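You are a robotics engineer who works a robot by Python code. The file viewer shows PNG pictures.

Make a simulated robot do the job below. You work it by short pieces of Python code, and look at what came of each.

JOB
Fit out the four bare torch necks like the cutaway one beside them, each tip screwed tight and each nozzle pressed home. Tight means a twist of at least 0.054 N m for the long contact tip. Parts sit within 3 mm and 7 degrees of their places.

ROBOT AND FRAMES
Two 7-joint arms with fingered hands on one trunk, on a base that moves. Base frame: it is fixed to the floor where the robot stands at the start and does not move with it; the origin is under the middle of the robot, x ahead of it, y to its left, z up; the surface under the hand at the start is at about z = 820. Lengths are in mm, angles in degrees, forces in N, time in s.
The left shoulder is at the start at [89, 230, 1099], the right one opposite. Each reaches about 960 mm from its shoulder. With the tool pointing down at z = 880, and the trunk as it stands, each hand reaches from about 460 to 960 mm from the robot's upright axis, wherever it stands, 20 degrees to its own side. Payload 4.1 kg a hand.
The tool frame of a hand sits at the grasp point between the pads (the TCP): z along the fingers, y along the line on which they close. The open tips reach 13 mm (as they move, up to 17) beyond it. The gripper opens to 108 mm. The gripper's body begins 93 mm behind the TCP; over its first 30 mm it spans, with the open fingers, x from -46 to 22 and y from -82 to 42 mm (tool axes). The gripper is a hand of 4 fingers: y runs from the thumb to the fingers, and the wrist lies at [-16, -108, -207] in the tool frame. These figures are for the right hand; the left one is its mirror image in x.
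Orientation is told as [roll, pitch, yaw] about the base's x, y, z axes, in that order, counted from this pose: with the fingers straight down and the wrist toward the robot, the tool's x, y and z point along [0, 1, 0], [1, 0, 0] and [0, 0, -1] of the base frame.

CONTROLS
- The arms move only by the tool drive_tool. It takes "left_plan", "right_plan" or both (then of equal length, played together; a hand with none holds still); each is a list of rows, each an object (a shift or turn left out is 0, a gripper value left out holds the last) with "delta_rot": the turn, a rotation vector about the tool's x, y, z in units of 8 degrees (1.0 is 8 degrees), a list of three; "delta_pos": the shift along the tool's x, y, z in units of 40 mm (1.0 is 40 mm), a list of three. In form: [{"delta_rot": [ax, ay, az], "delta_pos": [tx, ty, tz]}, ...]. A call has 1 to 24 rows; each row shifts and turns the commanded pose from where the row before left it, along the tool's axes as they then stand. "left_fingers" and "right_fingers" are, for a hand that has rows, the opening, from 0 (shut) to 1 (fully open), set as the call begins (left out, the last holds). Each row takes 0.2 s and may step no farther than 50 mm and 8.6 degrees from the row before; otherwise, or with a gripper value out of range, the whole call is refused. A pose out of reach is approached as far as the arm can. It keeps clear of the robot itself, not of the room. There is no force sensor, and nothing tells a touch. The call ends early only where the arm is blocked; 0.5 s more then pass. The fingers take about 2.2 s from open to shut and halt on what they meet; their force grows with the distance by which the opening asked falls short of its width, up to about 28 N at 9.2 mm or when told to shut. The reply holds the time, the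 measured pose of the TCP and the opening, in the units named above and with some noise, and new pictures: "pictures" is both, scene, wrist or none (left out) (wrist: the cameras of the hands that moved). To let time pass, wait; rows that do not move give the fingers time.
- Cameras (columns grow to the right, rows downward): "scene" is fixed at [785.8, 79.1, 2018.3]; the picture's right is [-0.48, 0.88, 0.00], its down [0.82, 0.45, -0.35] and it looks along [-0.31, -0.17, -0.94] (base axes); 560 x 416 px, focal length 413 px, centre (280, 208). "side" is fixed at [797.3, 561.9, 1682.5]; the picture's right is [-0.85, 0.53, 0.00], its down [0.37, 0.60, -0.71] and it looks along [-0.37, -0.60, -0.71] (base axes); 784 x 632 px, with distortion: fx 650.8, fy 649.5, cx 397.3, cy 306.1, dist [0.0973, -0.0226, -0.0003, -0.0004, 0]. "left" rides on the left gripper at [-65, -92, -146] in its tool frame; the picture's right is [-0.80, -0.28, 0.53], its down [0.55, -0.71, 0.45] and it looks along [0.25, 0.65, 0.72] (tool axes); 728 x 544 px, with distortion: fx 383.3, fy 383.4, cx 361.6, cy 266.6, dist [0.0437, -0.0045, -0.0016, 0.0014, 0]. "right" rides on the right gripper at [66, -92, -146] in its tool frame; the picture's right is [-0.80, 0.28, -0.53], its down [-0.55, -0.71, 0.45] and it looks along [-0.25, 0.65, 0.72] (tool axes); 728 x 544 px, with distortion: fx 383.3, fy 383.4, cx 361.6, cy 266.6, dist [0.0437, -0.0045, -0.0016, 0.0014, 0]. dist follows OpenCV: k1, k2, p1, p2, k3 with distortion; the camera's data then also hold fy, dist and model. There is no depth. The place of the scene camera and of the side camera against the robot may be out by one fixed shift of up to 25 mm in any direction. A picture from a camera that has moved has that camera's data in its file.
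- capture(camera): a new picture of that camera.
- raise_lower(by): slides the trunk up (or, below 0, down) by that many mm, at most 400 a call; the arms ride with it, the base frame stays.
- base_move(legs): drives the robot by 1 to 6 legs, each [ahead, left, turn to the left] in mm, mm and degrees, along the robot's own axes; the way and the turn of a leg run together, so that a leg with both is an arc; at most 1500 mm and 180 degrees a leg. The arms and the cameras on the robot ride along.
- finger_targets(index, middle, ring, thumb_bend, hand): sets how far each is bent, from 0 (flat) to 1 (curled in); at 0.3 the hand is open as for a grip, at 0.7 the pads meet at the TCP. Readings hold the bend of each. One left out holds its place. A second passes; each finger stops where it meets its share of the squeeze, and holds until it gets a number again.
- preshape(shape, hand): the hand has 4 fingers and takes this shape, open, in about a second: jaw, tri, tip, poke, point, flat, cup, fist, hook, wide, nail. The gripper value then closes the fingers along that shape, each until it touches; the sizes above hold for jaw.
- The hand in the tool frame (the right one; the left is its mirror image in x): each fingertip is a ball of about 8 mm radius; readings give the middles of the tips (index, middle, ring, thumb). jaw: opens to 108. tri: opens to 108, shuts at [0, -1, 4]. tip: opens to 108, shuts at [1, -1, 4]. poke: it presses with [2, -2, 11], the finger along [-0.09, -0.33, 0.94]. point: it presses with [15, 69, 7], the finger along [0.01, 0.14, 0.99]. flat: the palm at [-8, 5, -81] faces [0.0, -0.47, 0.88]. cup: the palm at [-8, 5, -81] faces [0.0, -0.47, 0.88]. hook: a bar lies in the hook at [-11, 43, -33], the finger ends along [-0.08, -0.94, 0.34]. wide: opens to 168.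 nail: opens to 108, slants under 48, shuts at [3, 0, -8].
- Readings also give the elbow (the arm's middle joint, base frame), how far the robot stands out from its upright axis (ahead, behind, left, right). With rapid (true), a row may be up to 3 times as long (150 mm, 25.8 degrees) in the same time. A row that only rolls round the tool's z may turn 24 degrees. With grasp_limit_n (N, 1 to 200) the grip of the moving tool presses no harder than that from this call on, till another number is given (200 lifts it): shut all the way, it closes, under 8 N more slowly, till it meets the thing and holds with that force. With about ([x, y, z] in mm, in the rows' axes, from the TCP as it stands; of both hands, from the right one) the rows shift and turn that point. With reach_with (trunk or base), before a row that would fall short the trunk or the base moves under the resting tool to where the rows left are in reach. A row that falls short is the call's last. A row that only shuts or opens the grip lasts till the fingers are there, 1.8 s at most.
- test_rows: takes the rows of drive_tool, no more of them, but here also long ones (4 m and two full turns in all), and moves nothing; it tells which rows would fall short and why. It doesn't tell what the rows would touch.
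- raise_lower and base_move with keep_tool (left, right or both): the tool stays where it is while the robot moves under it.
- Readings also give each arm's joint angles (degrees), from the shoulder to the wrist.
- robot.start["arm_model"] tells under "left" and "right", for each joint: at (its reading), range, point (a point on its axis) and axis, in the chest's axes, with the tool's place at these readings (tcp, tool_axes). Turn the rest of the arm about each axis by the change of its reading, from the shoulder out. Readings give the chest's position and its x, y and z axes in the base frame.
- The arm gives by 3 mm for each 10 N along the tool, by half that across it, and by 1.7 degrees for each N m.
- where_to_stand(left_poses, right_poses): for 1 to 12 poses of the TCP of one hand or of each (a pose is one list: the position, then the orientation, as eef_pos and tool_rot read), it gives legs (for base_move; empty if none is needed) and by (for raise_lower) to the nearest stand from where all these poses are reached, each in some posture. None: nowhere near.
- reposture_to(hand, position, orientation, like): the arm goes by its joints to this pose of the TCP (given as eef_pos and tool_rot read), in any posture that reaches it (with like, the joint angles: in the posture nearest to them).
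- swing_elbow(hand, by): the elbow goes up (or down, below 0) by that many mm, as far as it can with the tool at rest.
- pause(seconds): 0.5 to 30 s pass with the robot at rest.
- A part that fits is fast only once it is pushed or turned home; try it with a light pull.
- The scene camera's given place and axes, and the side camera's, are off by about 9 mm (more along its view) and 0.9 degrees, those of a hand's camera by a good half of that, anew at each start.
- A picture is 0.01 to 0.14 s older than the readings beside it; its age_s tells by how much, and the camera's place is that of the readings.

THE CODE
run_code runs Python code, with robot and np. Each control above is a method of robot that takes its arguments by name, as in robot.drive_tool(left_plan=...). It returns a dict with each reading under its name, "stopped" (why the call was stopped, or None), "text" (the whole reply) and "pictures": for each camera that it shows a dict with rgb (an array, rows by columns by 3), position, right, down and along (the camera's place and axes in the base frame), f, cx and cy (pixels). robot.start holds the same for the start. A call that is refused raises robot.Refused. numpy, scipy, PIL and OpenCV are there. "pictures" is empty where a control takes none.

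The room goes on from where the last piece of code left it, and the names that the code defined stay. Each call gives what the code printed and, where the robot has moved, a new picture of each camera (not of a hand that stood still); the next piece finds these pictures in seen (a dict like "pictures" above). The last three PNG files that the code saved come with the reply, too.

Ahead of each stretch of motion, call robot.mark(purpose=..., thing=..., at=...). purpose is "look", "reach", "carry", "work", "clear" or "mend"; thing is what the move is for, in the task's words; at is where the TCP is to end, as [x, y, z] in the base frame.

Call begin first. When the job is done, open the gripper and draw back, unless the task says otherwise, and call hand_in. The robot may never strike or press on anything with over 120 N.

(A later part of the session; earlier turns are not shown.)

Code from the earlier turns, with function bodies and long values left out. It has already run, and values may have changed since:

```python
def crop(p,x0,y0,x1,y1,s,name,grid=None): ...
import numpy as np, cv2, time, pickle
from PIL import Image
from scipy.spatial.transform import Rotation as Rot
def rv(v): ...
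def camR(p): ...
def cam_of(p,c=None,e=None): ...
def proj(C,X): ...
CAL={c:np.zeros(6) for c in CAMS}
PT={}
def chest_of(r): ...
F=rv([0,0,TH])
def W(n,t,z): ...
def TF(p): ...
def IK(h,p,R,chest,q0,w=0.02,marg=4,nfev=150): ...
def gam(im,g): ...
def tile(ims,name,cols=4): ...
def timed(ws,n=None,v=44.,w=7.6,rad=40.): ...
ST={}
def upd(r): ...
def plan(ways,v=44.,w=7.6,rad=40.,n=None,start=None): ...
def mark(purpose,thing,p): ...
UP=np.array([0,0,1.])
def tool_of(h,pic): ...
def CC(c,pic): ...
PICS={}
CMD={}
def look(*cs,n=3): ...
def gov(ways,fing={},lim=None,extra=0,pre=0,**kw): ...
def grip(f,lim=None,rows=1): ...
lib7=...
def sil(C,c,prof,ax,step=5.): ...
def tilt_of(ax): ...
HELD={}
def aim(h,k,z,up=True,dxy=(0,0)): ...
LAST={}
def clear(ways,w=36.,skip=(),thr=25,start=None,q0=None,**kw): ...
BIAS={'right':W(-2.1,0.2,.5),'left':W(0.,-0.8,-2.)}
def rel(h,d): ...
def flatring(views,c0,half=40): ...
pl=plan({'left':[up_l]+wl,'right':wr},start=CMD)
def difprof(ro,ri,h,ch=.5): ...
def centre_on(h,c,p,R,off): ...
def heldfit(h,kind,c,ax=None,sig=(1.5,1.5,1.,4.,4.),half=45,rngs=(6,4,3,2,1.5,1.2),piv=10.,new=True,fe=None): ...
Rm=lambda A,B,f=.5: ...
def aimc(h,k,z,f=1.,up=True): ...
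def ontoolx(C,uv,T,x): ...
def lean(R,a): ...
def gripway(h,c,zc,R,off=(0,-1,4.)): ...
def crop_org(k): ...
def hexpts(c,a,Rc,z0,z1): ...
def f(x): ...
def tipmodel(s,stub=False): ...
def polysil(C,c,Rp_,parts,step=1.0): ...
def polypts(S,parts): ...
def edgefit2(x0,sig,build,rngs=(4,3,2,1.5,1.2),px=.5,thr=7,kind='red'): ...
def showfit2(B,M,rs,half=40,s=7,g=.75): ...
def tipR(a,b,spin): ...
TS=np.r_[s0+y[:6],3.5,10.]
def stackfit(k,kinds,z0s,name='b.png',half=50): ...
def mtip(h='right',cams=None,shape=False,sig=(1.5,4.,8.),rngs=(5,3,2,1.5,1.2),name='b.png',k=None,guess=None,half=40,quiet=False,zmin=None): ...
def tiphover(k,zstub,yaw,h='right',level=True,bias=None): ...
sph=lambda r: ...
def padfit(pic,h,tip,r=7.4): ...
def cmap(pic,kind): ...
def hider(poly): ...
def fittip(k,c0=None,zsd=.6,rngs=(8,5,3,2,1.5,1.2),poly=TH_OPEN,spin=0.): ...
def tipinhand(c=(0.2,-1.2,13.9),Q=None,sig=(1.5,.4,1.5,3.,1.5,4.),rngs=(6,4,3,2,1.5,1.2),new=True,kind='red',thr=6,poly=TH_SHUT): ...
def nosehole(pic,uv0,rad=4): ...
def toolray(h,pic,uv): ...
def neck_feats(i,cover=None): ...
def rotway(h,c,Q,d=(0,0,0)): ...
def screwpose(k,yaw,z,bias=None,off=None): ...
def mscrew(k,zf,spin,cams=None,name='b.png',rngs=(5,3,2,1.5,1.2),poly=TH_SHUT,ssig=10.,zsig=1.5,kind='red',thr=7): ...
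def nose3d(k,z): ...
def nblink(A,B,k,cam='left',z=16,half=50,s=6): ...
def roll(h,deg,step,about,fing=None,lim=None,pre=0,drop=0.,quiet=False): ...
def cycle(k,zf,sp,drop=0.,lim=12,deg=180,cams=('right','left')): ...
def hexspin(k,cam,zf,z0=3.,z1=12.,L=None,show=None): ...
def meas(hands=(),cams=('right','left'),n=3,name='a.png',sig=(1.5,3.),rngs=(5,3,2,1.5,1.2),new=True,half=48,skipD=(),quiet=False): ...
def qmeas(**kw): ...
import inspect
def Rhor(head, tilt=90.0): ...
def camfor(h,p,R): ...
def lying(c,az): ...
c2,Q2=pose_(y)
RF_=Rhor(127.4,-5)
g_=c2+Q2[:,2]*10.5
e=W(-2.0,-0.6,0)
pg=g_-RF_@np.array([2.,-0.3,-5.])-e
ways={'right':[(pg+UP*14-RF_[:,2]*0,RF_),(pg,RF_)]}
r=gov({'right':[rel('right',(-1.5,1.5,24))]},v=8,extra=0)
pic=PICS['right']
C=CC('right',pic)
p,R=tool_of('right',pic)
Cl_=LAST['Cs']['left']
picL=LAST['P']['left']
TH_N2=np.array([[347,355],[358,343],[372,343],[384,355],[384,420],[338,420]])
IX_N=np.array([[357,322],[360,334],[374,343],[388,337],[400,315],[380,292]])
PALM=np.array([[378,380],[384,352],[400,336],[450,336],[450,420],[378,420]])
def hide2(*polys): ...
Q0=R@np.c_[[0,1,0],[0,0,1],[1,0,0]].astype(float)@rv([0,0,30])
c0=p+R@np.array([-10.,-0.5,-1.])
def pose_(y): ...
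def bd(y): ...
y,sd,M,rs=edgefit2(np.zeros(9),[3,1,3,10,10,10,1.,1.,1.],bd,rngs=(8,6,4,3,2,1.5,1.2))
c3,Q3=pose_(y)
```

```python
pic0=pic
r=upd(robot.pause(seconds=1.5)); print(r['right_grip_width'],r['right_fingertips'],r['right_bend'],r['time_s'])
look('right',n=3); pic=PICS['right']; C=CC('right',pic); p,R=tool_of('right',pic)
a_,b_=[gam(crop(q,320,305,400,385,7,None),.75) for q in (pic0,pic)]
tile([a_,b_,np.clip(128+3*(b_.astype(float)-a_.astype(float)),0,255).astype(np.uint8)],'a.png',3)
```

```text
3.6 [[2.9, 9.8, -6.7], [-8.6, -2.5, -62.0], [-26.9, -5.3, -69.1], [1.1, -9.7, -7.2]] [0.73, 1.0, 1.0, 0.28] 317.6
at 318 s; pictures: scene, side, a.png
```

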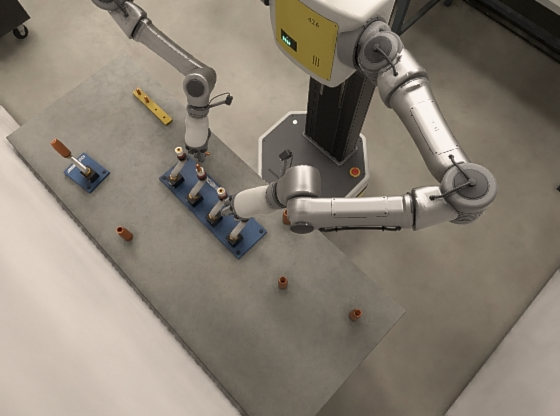

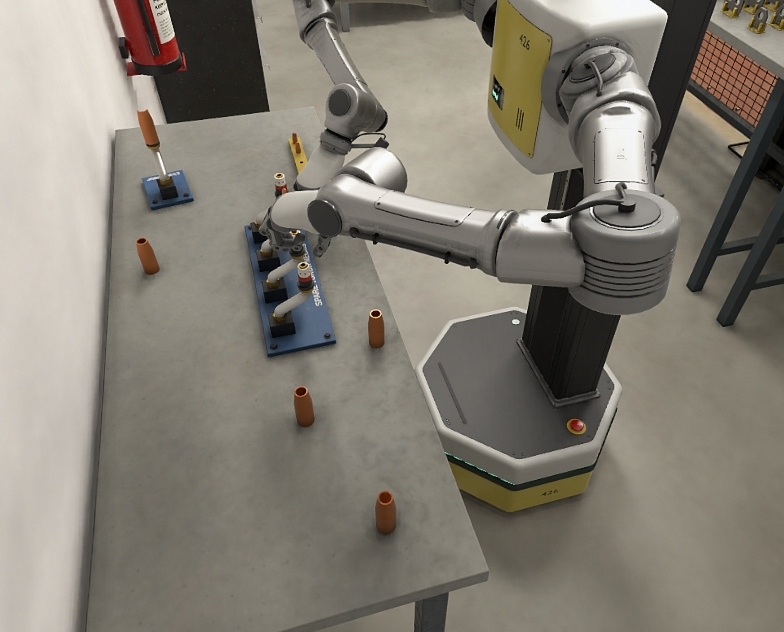

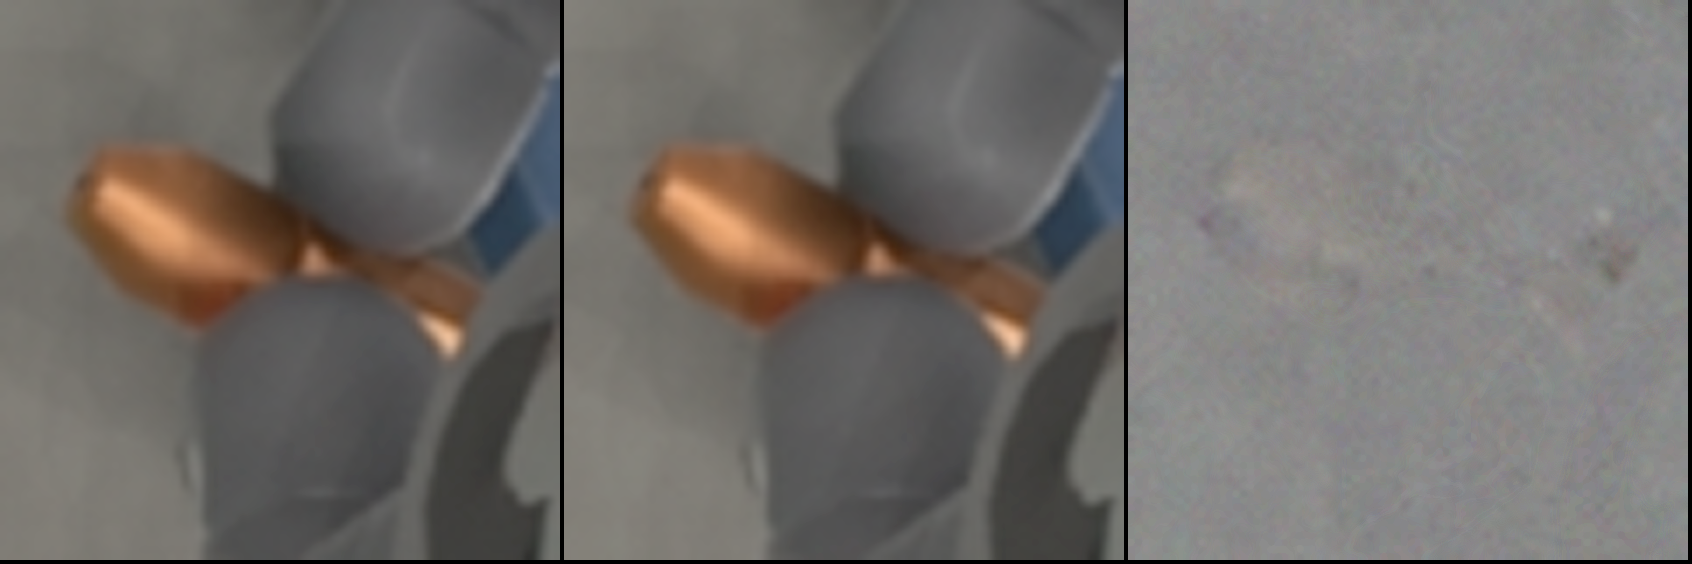

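```python
p3,R3=tool_of('right',pic0)
HELD['right']=dict(kind='T',c=R3.T@(c3-p3),Q=R3.T@Q3,ax=R3.T@Q3[:,2])
def tiphoverR(k,zstub,R,h='right',bias=None):
    H=HELD[h]; R=Rot.align_vectors([UP],[R@H['ax']])[0].as_matrix()@R; b=H['c']-H['ax']*TS[7]
    return (PT['N%d'%k]+UP*zstub-R@b-(BIAS[h] if bias is None else bias),R)
hv=tiphoverR(1,8,Rhor(138,90))
ways={'right':[(W(468,-335,890),Rhor(128,3)),(W(478,-385,985),Rhor(132,45)),(W(545,-362,1018),Rhor(137,82)),(hv[0]+UP*10,hv[1]),hv]}
clear(ways,w=6,thr=20,v=30)
t=robot.test_rows(**plan(ways,start=CMD,v=30)); print(t['text'][:300]); print(TF(hv[0]))
C_=camfor('right',*hv); print([proj(C_,PT['N%d'%i]).round() for i in (1,2,3,4)],TF(C_['t']))
```

```text
17 rows; end q {'right': [52.0, 51.0, -55.0, 84.0, 163.0, -62.0, -1.0]} near: {('right', 'palm', 'N1'): (15, 0), ('right', 'ring1', 'N1'): (15, 0), ('right', 'ring1', 'S1'): (19, 0), ('right', 'ring2', 'N1'): (16, 16), ('right', 'idx32', 'N1'): (19, 16), ('right', 'thumb32', 'N1'): (17, 16)}
every row is in reach
right fingertips at the last pose, as now bent (base frame): [[455.0, -458.0, 997.0], [472.0, -512.0, 984.0], [473.0, -519.0, 966.0], [439.0, -469.0, 997.0]]
[ 556.23 -313.62  994.51]
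[array([408., 375.]), array([371., 309.]), array([352., 275.]), array([341., 255.])] [ 606.1  -469.09 1058.82]
at 318 s; pictures: scene, side
```

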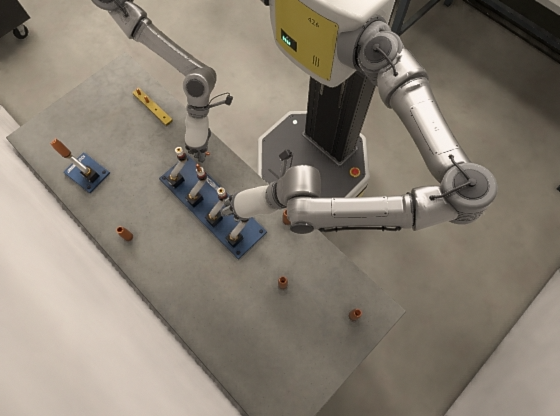

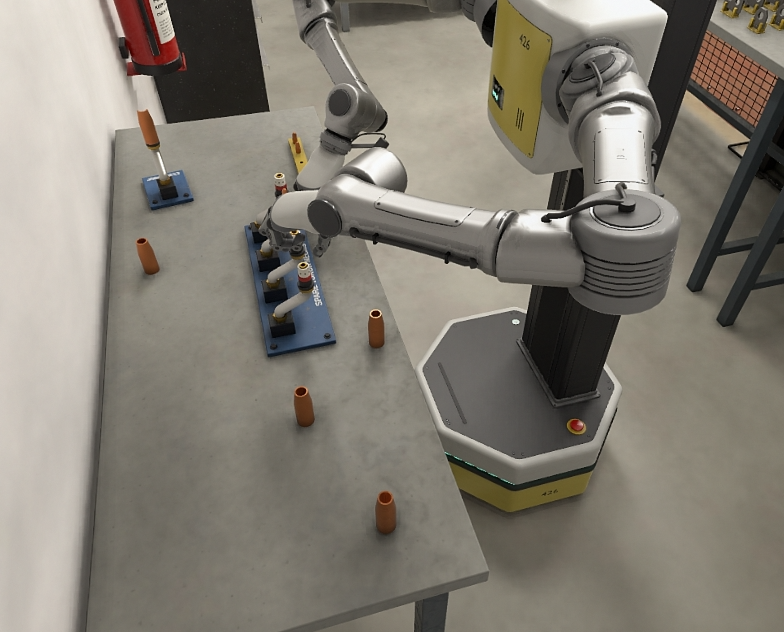

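```python
print({k:v for k,v in t.items() if k!='pictures'})
def jpath(h,ws,w=.03,**kw):
    ch=chest_of(ST['r']); q=np.array(ST['r'][h+'_joint angles'],float); seq=timed([CMD[h]]+ws,None,**kw); out=[]
    for p,R in seq:
        q,e=IK(h,p,R,ch,q,w=w,marg=1,nfev=40); out.append(np.r_[q,e])
    return np.array(out)
np.set_printoptions(linewidth=150)
end=(hv[0],rv([0,0,-45])@hv[1])
print(jpath('right',ways['right']+[end],v=30).round())
pl=plan({'right':ways['right']+[end]},start=CMD,v=40); print(len(pl['right_plan'])); print(robot.test_rows(**pl)['text'][:300])
```

```text
{'stopped': None, 'text': 'every row is in reach\nright fingertips at the last pose, as now bent (base frame): [[455.0, -458.0, 997.0], [472.0, -512.0, 984.0], [473.0, -519.0, 966.0], [439.0, -469.0, 997.0]]', 'every row is in reach': '', 'right fingertips at the last pose, as now bent (base frame)': [[455.0, -458.0, 997.0], [472.0, -512.0, 984.0], [473.0, -519.0, 966.0], [439.0, -469.0, 997.0]]}
Traceback (most recent call last):
  File "code186", line 10, in <module>
    print(jpath('right',ways['right']+[end],v=30).round())
          ~~~~~^^^^^^^^^^^^^^^^^^^^^^^^^^^^^^^^^^
  File "code186", line 5, in jpath
    for p,R in seq:
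               ^^^
TypeError: 'int' object is not iterable
at 318 s; pictures: none, as the robot has not moved
```

```python
def jpath(h,ws,w=.03,**kw):
    ch=chest_of(ST['r']); q=np.array(ST['r'][h+'_joint angles'],float); seq=timed([CMD[h]]+ws,timed([CMD[h]]+ws,None,**kw),**kw); out=[]
    for p,R in seq:
        q,e=IK(h,p,R,ch,q,w=w,marg=1,nfev=40); out.append(np.r_[q,e])
    return np.array(out)
print(jpath('right',ways['right']+[end],v=30).round())
pl=plan({'right':ways['right']+[end]},start=CMD,v=40); print(len(pl['right_plan'])); print(robot.test_rows(**pl)['text'][:300])
```

```text
[[  74.   57. -107.  137.   15.  -57.   86.    0.]
 [  76.   62. -106.  140.   19.  -52.   86.    0.]
 [  77.   67. -106.  141.   23.  -44.   84.    0.]
 [  79.   71. -106.  139.   30.  -32.   81.    0.]
 [  84.   75. -110.  137.   40.  -20.   76.    0.]
 [  95.   75. -123.  134.   49.   -6.   72.    0.]
 [ 105.   72. -138.  130.   47.   12.   79.    0.]
 [ 108.   69. -144.  124.   44.   25.   86.    0.]
 [ 107.   67. -146.  118.   41.   36.   93.    0.]
 [ 105.   64. -146.  112.   41.   46.   98.    0.]
 [ 102.   60. -145.  106.   42.   55.  103.    0.]
 [  98.   57. -143.  101.   43.   64.  107.    0.]
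 [  95.   54. -142.   96.   45.   70.  111.    0.]
 [  93.   50. -140.   92.   48.   73.  115.    0.]
 [  90.   46. -138.   89.   50.   74.  117.    0.]
 [  90.   49. -137.   96.   56.   68.  111.    0.]
 [  89.   53. -135.  104.   63.   61.  104.    0.]
 [  89.   56. -133.  111.   72.   56.   95.    0.]
 [  88.   58. -131.  117.   84.   53.   85.    0.]
 [  88.   59. -129.  123.   96.   53.   74.    0.]
 [  88.   60. -128.  126.  106.   56.   66.    0.]
 [  88.   59. -128.  127.  109.   57.   63.    0.]]
21
every row is in reach
right fingertips at the last pose, as now bent (base frame): [[451.0, -467.0, 998.0], [425.0, -516.0, 984.0], [420.0, -522.0, 966.0], [431.0, -463.0, 998.0]]
at 318 s; pictures: scene, side
```

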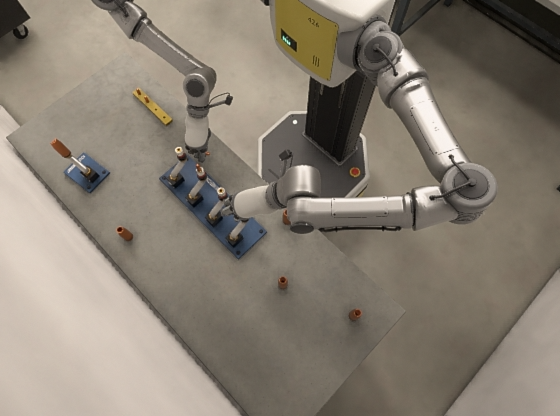

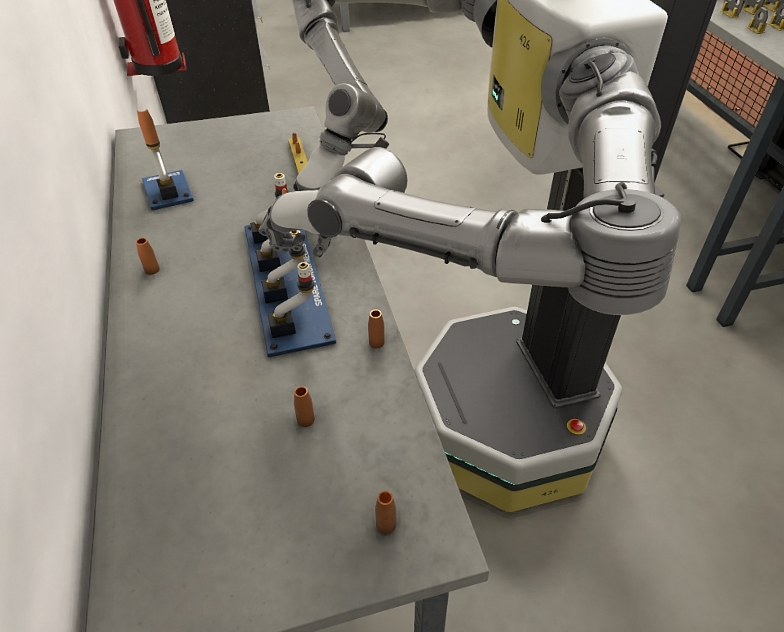

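```python
mark('carry','contact tip',hv[0])
r=gov(ways,v=30,extra=1)
print(r['right_joint angles'],r['right_fingertips'])
meas([])
```

```text
right at [ 555.5  -311.61  994.94] [91.88  2.9  47.4 ] err [-0.73  2.01  0.43] w 1.8 t 322.0
[81.8, 50.5, -124.9, 88.9, 40.2, 67.1, 122.7] [[3.2, 8.0, -7.9], [-9.3, -2.8, -58.1], [-27.2, -6.5, -65.9], [2.0, -9.8, -7.3]]
right cam fix [ 0.1  -0.13 -0.41] [-0.15 -0.06 -0.  ] sd [0.3  0.25 0.52] true-cmd [-0.55  1.71 -0.47] pts 146
left cam fix [ 1.47 -1.1  -1.65] [-0.14 -0.01 -0.06] sd [0.29 0.14 0.23] true-cmd [ 1.24 -1.32 -2.02] pts 342
at 322 s; pictures: scene, right, side
```

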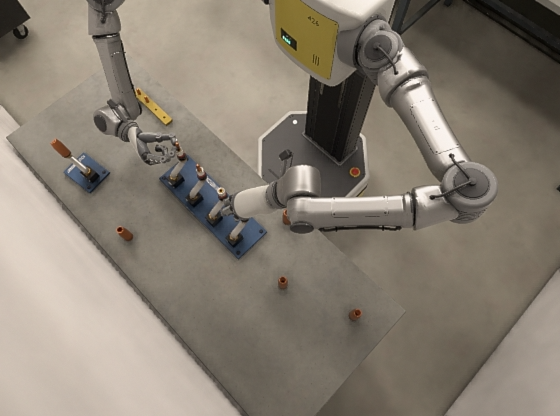

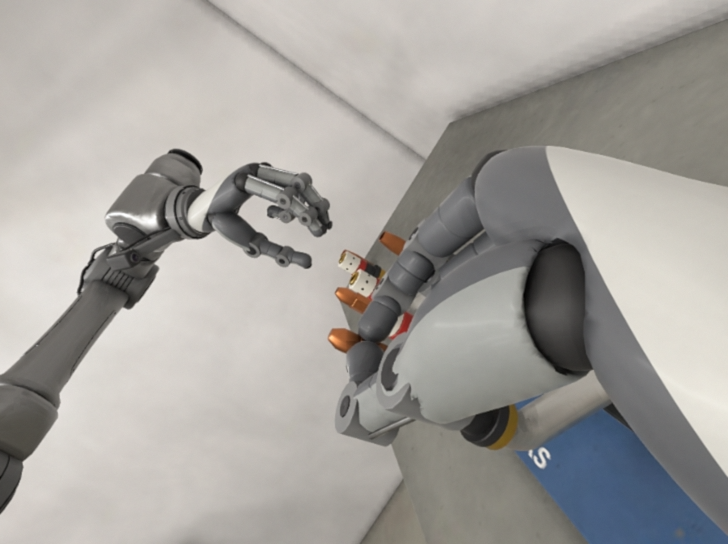

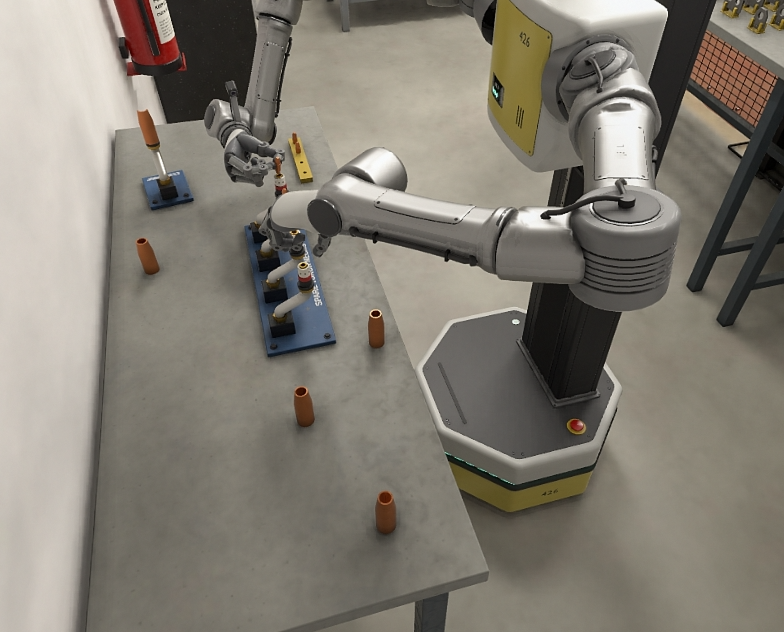

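```python
def mtipN(k=1,sig=(1.5,4.,8.),rngs=(5,3,2,1.5,1.2),name='b.png',hideR=None,half=40):
    P,Cs,TT=LAST['P'],LAST['Cs'],LAST['TT']; p,R=TT['right']; H=HELD['right']; c0,Q0=p+R@H['c'],R@H['Q']
    def pose_(y):
        Q=rv(F@np.array([y[3],y[4],0.]))@Q0@rv([0,0,y[5]]); return c0+y[:3]+10*(Q0[:,2]-Q[:,2]),Q
    def bd(y):
        c,Q=pose_(y)
        return [(P['right'],Cs['right'],c+y[6:9],Q,tipmodel(TS,True),{'kind':'cur','thr':4,'hide':hideR}),(P['left'],Cs['left'],c,Q,tipmodel(TS,True),{'kind':'cur','thr':4})]
    y,sd,M,rs=edgefit2(np.zeros(9),[sig[0]]*3+[sig[1]]*2+[sig[2]]+[.3]*3,bd,rngs=rngs); c,Q=pose_(y); b=c-Q[:,2]*TS[7]
    spin=np.degrees(np.arctan2(*TF(Q[:,0])[1::-1]))
    H.update(c=R.T@(c-p),Q=R.T@Q,ax=R.T@Q[:,2],now=(c,Q[:,2]),spin=spin,Qw=Q)
    print('tip: hex foot vs N%d'%k,TF(c-PT['N%d'%k]),'stub end',TF(b-PT['N%d'%k]),'tilt',tilt_of(Q[:,2]),'spin %.1f'%spin,'| in hand',H['c'],H['ax'],'sd',sd[:6],'off',y[6:],'pts',[(m[0],len(r),int((np.abs(r)<.5).sum())) for m,r in zip(M,rs)])
    if name: tile(showfit2(bd(y),M,rs,half=half,s=int(320/half)),name,3)
HN=hide2(TH_N2,IX_N,PALM)
mtipN(hideR=HN,sig=(2.,6.,15.),rngs=(7,5,3,2,1.5,1.2))
Image.fromarray(LAST['P']['left']['rgb'].astype(np.uint8)).save('a.png')
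```

```text
tip: hex foot vs N1 [ 0.8   2.26 13.26] stub end [1.33 1.79 6.3 ] tilt [-3.87 -4.36] spin 91.9 | in hand [-9.85  0.43 -1.93] [ 0.99 -0.05  0.13] sd [0.06 0.41 0.2  0.61 0.33 2.62] off [0.15 0.01 0.05] pts [(0, 63, 50), (1, 88, 72)]
at 322 s; pictures: b.png, a.png
```

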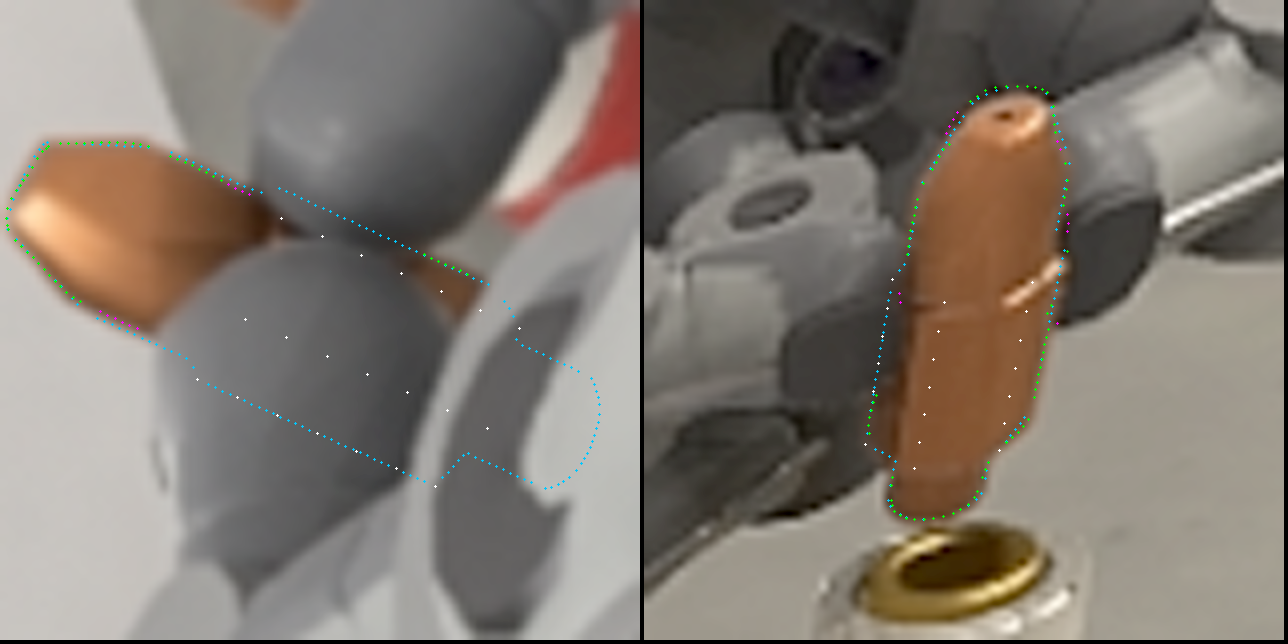

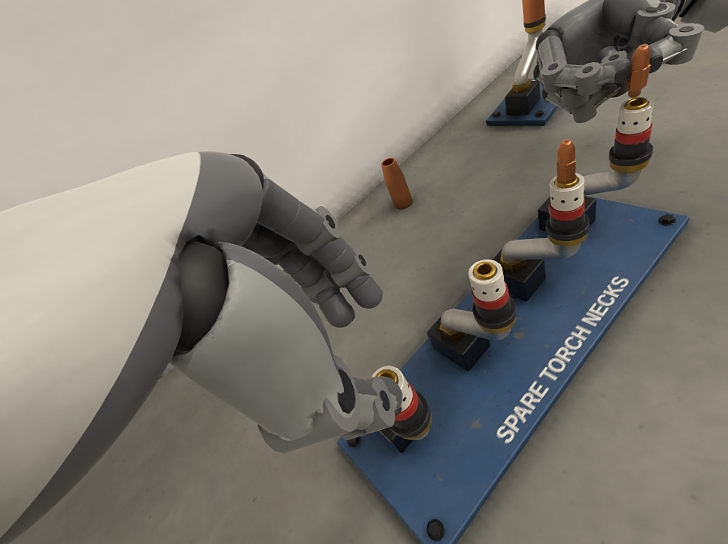

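```python
w_=aim('right',1,7+2.5); e=LAST['TT']['right'][0]-CMD['right'][0]
w_=(w_[0]+0.5*(e-W(-1,0,0.3)),w_[1])
r=gov({'right':[w_]},v=4,w=3,extra=0)
print(r['right_fingertips'])
meas([]); mtipN(hideR=HN,sig=(2.,6.,15.))
```

```text
right at [ 555.15 -314.86  992.61] [97.8   3.21 47.92] err [-1.29  0.87  2.3 ] w 1.8 t 322.9
[[3.2, 8.0, -7.9], [-9.3, -2.8, -58.1], [-27.2, -6.5, -65.9], [2.0, -9.8, -7.3]]
right cam fix [ 0.51 -1.45 -0.31] [ 0.11 -0.01 -0.01] sd [0.3  0.4  0.58] true-cmd [-0.73 -0.48  2.31] pts 100
left cam fix [ 1.6  -1.14 -1.63] [-0.13 -0.   -0.07] sd [0.29 0.14 0.23] true-cmd [ 1.35 -1.35 -2.02] pts 352
tip: hex foot vs N1 [-1.15  2.25 11.08] stub end [-1.31  2.29  4.08] tilt [0.26 1.28] spin 98.3 | in hand [-10.85   2.33   1.25] [ 0.99 -0.04  0.12] sd [0.06 0.46 0.22 0.89 0.46 2.27] off [-0.28  0.01  0.05] pts [(0, 58, 41), (1, 86, 73)]
at 323 s; pictures: scene, right, side, b.png
```

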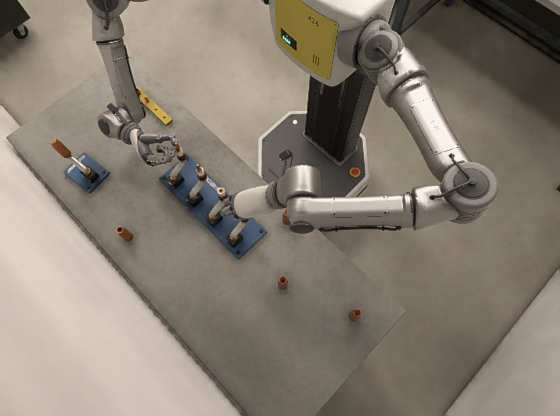

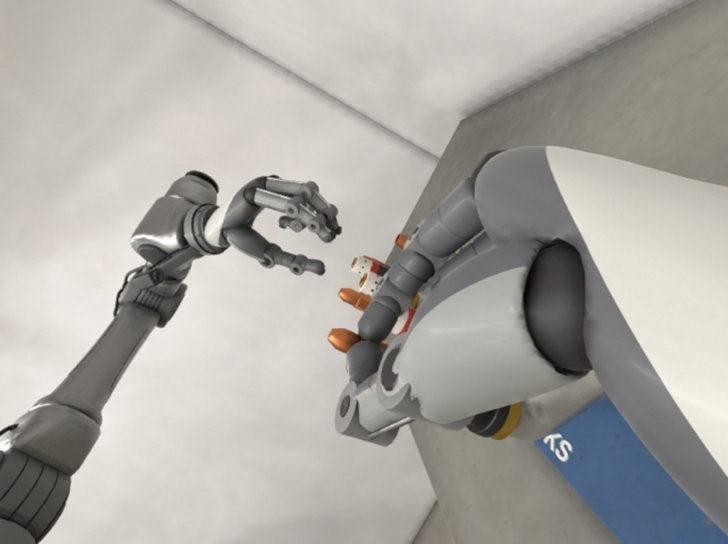

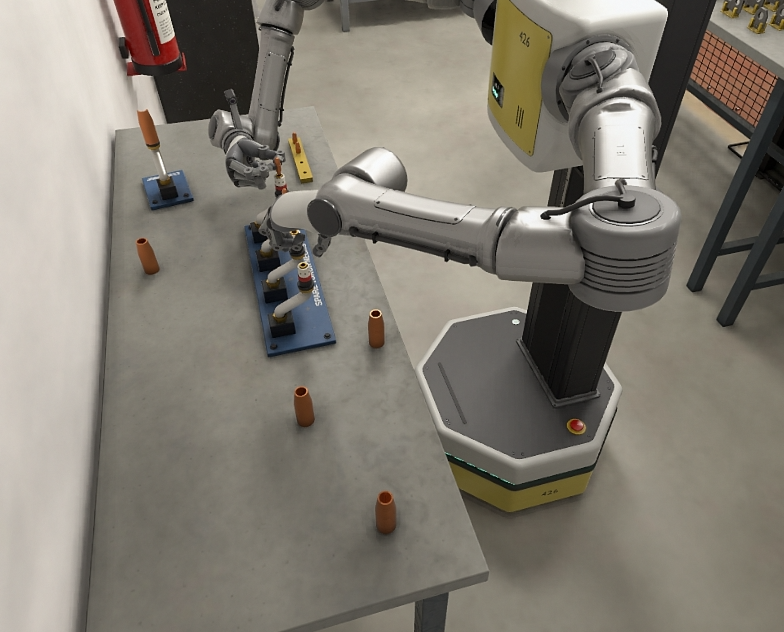

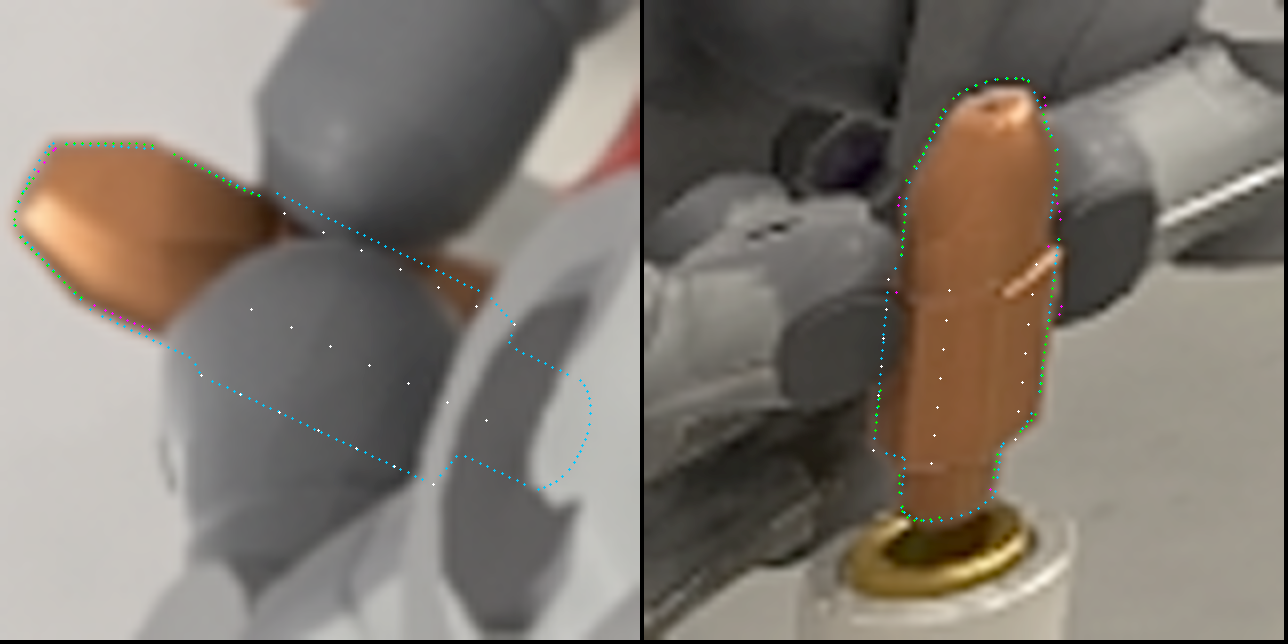

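```python
pic=LAST['P']['right']; C0_=CC('right',pic); C1_=LAST['Cs']['right']
def drawall(pic,C,box,s):
    im=np.ascontiguousarray(gam(crop(pic,*box,s,None),.8)).astype(np.uint8)
    def dot(u,col): cv2.circle(im,(int(round((u[0]-box[0]+.5)*s-.5)),int(round((u[1]-box[1]+.5)*s-.5))),1,col,-1)
    parts=tipmodel(TS); c=PT['N2']; Q=tipR(0,0,56.5)
    for u in proj(C,c+polypts(polysil(C,c,Q,parts),parts)@Q.T): dot(u,(0,255,255))
    for i in range(1,5):
        for z,r_,col in ((-2.3,9.5,(0,255,0)),(0,5.7,(255,0,255)),(-20,10.4,(0,0,255)),(-52.8,12.34,(0,255,0)),(-45.5,13.3,(255,0,255)),(-40,13.3,(0,255,255))):
            a=np.linspace(0,2*np.pi,48); X=PT['N%d'%i]+UP*z+r_*(np.cos(a)[:,None]*F[:,0]+np.sin(a)[:,None]*F[:,1])
            for u in proj(C,X): dot(u,col)
    return im
tile([drawall(pic,C0_,(325,240,425,340),7),drawall(pic,C0_,(445,365,545,465),7),drawall(pic,C1_,(325,240,425,340),7),drawall(pic,C1_,(445,365,545,465),7)],'a.png',2)
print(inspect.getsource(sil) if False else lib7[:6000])
```

```text
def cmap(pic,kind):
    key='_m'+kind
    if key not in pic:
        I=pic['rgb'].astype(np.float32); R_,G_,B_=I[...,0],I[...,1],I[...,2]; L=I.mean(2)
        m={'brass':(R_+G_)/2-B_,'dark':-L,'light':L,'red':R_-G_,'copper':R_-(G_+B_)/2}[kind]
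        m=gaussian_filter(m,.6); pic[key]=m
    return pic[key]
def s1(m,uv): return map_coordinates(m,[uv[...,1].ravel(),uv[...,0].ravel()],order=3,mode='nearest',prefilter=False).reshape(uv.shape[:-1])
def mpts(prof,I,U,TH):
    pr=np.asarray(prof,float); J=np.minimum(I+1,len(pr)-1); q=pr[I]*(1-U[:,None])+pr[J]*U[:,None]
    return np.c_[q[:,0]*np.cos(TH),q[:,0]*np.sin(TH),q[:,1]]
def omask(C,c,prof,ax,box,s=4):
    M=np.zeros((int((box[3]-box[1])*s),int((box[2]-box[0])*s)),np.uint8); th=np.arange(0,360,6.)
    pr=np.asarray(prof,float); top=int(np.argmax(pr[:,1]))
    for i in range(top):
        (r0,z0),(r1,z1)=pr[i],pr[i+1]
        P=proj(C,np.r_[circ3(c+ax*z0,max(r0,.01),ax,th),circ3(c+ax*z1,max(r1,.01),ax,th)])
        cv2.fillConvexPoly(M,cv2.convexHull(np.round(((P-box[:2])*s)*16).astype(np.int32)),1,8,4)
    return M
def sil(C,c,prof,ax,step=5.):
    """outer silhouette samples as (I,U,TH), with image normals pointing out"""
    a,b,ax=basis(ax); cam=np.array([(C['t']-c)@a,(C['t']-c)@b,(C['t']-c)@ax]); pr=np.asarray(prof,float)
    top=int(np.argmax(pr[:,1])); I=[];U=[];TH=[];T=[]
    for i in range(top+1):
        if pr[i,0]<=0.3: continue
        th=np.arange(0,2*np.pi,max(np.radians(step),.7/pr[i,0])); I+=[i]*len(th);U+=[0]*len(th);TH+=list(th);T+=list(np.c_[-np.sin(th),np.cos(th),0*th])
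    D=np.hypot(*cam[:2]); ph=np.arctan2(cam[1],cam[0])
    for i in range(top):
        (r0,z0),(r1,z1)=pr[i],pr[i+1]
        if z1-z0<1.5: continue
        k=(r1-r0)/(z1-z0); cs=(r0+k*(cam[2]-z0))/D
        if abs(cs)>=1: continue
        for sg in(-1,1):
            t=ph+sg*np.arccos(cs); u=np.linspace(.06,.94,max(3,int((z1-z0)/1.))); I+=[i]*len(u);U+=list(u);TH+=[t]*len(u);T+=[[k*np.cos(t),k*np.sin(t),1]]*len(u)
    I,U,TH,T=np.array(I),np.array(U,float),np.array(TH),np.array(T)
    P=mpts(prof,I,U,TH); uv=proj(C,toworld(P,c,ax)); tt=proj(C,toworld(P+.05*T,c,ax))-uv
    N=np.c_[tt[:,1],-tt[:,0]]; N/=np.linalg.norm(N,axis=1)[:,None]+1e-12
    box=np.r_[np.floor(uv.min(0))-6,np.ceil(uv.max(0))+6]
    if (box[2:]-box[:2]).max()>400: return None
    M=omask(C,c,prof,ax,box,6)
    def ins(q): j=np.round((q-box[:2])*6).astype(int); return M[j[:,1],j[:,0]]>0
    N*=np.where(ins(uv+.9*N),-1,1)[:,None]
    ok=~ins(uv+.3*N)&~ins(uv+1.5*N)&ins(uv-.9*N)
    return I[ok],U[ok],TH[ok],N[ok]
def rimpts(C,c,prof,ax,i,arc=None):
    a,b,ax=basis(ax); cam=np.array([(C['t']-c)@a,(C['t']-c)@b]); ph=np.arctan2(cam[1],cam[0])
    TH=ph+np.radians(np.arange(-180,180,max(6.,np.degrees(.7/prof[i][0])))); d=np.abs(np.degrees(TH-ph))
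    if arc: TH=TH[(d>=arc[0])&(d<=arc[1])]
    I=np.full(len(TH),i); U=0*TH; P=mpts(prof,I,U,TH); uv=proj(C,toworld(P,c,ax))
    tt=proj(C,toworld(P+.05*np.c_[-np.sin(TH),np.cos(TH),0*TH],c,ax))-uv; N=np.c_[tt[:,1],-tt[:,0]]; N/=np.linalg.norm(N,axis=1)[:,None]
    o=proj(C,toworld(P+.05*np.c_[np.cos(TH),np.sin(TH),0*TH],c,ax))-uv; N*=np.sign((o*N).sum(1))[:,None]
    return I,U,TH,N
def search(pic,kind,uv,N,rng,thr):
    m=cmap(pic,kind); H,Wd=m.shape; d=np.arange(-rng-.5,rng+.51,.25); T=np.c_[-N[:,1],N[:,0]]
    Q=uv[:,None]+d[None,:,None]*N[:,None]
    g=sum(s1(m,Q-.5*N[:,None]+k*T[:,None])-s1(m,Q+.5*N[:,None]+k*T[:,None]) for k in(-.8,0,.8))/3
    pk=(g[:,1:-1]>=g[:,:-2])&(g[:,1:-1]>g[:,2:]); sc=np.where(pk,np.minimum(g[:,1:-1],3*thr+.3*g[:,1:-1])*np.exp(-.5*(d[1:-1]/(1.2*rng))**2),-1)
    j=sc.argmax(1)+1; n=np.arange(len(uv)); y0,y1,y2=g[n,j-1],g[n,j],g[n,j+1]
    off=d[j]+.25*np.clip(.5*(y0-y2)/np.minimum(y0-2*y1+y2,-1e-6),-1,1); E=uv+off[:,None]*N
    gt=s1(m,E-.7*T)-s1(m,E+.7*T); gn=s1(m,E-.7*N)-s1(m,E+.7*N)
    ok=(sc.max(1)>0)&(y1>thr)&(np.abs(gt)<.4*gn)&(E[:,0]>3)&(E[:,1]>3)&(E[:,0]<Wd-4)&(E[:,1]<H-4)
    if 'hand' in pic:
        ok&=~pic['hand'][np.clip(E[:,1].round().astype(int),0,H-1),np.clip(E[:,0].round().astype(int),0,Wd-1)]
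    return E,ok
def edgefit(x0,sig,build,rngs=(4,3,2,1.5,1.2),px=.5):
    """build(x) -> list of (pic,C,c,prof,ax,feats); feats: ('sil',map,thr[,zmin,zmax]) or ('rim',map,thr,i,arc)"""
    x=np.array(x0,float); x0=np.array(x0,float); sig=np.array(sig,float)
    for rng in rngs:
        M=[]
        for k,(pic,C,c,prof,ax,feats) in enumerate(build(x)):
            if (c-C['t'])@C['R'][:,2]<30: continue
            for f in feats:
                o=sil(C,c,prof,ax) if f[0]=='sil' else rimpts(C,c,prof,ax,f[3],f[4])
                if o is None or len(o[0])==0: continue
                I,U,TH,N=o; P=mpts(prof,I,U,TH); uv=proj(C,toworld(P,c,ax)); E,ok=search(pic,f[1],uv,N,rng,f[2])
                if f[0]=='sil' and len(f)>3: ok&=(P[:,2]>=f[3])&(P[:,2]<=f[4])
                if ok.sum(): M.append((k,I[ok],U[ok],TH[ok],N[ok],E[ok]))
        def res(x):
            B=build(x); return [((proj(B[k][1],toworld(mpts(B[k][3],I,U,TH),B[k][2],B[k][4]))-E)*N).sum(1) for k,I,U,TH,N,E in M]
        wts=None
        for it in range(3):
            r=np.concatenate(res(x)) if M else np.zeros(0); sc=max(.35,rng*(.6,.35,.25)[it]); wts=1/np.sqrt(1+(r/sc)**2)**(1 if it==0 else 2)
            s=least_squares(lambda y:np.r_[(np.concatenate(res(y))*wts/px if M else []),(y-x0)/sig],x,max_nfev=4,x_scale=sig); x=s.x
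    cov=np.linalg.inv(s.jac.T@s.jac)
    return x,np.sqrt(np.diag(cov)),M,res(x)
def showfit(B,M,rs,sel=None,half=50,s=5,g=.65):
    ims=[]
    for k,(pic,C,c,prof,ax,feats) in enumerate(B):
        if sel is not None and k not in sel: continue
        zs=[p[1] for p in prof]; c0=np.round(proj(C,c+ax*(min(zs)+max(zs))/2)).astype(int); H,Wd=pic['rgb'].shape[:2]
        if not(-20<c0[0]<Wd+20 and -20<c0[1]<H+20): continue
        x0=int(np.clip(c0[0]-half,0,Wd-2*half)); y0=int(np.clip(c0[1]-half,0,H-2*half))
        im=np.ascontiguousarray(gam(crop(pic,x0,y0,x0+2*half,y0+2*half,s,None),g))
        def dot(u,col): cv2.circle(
at 323 s; pictures: a.png
```

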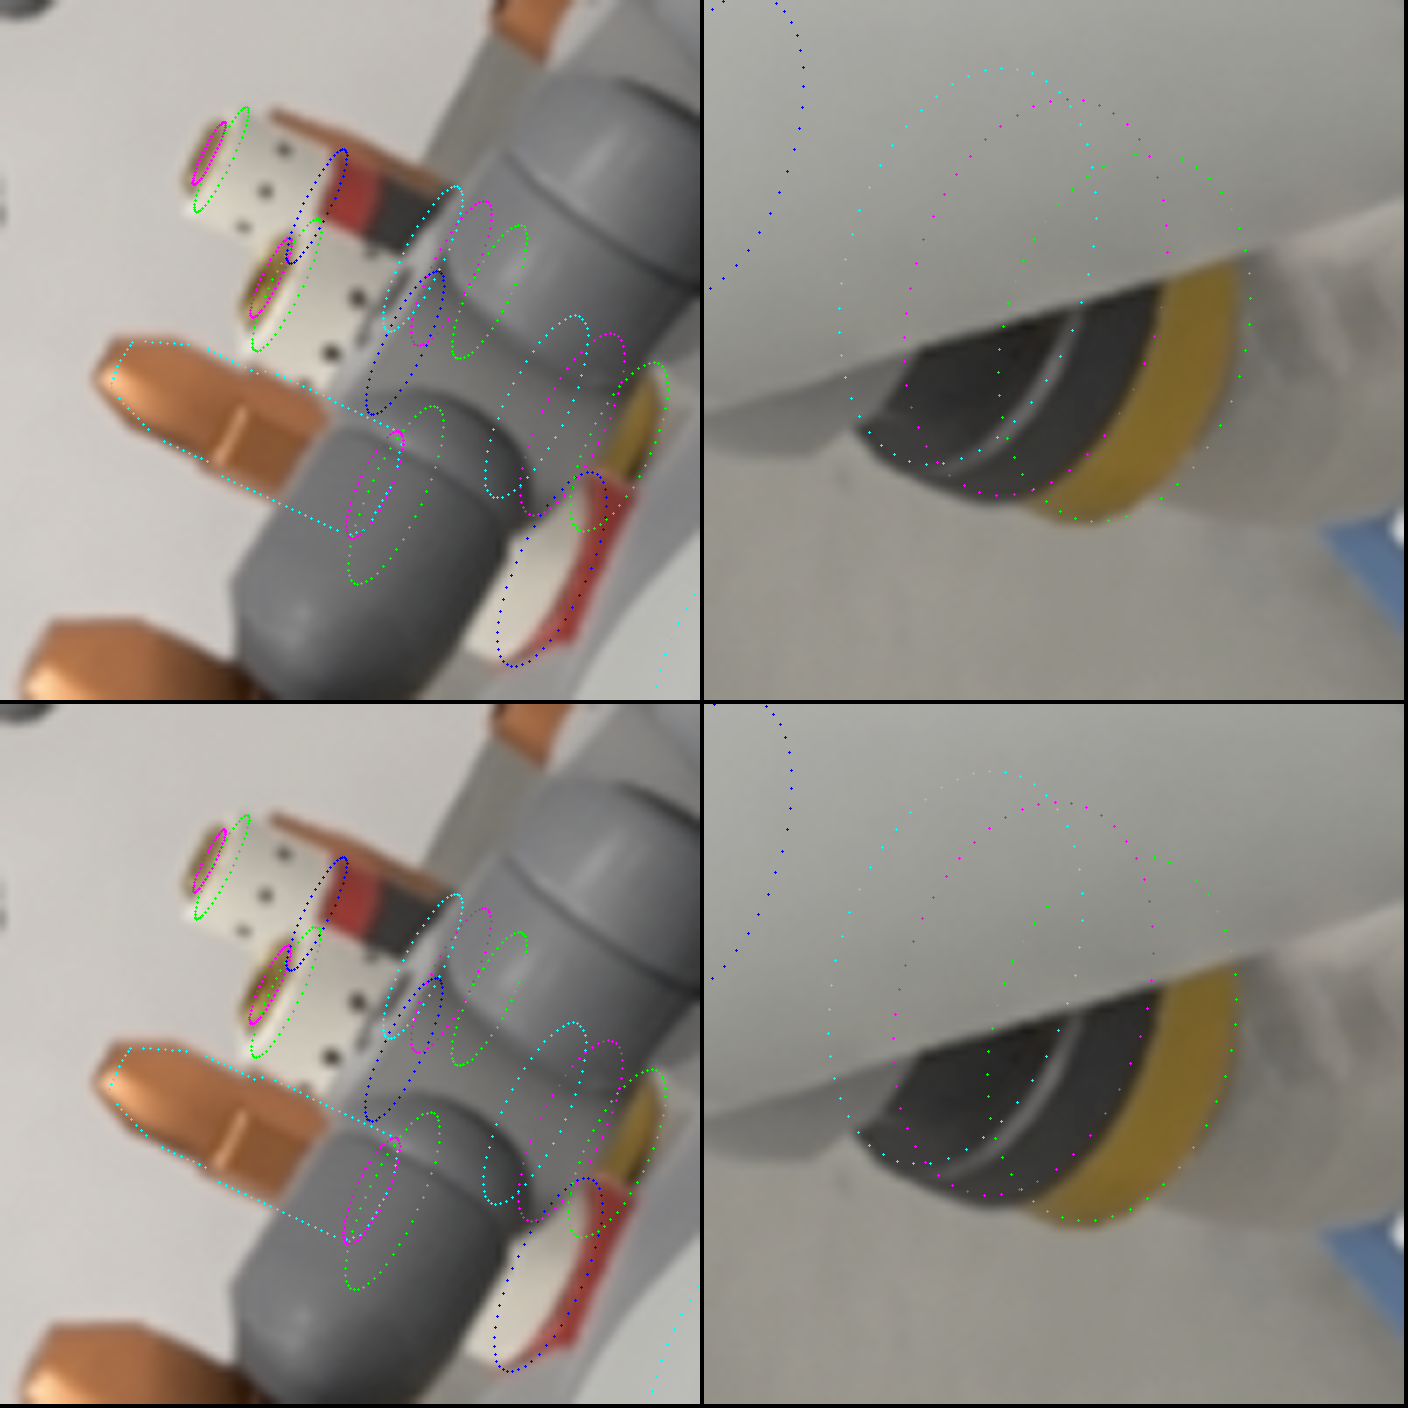

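```python
cir=lambda r,z,n=36:np.c_[r*np.cos(np.arange(n)*2*np.pi/n),r*np.sin(np.arange(n)*2*np.pi/n),np.full(n,z)]
COLLAR=[np.r_[cir(12.34,-52.8),cir(12.84,-52.3),cir(12.84,-46.)]]; RINGP=[np.r_[cir(10.4,-28),cir(10.86,-27.5),cir(10.86,-20.4),cir(10.4,-19.9)]]
STEM=[np.r_[cir(6.28,-2.3),cir(6.28,-.6),cir(5.68,0)]]
def fixcam(c,items,sg=(1.5,1.5,1.5,.12,.12,.12),rngs=(4,3,2,1.5,1.2),show=True):
    pic=LAST['P'][c]
    def bd(x):
        C=cam_of(pic,CAL[c],x); return [(pic,C,cc,Q,parts,op) for cc,Q,parts,op in items]
    x,sd,M,rs=edgefit2(np.zeros(6),sg,bd,rngs=rngs)
    q=dict(pic); q['position']=pic['position']+x[:3]; q['right'],q['down'],q['along']=(rv(x[3:])@camR(pic)).T
    LAST['Cs'][c]=cam_of(pic,CAL[c],x); LAST['TT'][c]=tool_of(c,q)
    print(c,'fix',TF(x[:3]),TF(x[3:]),'sd',sd[:3],'true-cmd',TF(LAST['TT'][c][0]-CMD[c][0]),[(m[0],len(r),int((np.abs(r)<.5).sum())) for m,r in zip(M,rs)])
    if show:
        H_,W_=pic['rgb'].shape[:2]; E=np.concatenate([m[5] for m in M]); box=np.r_[np.maximum(E.min(0)-10,0),np.minimum(E.max(0)+10,[W_,H_])].astype(int); s=max(2,int(1100/max(box[2:]-box[:2])))
        im=np.ascontiguousarray(gam(crop(pic,*box,s,None),.8)).astype(np.uint8)
        for m,r in zip(M,rs):
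            for u,e in zip(m[5],r): cv2.circle(im,(int(round((u[0]-box[0]+.5)*s-.5)),int(round((u[1]-box[1]+.5)*s-.5))),1,(0,255,0) if abs(e)<.5 else (255,0,255),-1)
        Image.fromarray(im).save('a.png')
IDXB=np.array([[356,322],[376,292],[430,205],[480,180],[480,260],[420,300],[400,318],[385,345],[360,340]])
PALMB=np.array([[378,380],[384,350],[430,285],[530,240],[728,180],[728,544],[610,385],[590,372],[530,402],[460,420],[378,430]])
HB=hide2(IDXB,PALMB,TH_N2)
ITEMS=[(PT['N2'],tipR(0,0,56.5),tipmodel(TS),{'kind':'cur','thr':4,'hide':HB}),(PT['N1'],F,COLLAR,{'kind':'brass','thr':8,'hide':HB}),
       (PT['N3'],F,STEM,{'kind':'brass','thr':6,'hide':HB}),(PT['N4'],F,STEM,{'kind':'brass','thr':6,'hide':HB}),(PT['N2'],F,RINGP,{'kind':'red','thr':6,'hide':HB}),(PT['N4'],F,RINGP,{'kind':'red','thr':6,'hide':HB})]
fixcam('right',ITEMS)
HELD['right'].update(c=np.array([-9.85,0.,-1.9]))
mtipN(hideR=HN,sig=(2.,6.,15.))
```

```text
right fix [-0.1  0.3 -1.4] [-0.02  0.09 -0.12] sd [0.31 0.2  0.35] true-cmd [-1.11  1.27  0.93] [(0, 60, 40), (1, 51, 51), (2, 35, 26), (3, 29, 29), (4, 2, 2), (5, 11, 9)]
tip: hex foot vs N1 [-0.59  1.09 10.37] stub end [-0.76  1.22  3.37] tilt [1.02 1.38] spin 94.6 | in hand [-9.91  0.8  -1.29] [ 0.99 -0.05  0.11] sd [0.07 0.46 0.22 0.91 0.46 3.28] off [-0.16 -0.   -0.01] pts [(0, 61, 39), (1, 85, 71)]
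at 323 s; pictures: a.png, b.png
```

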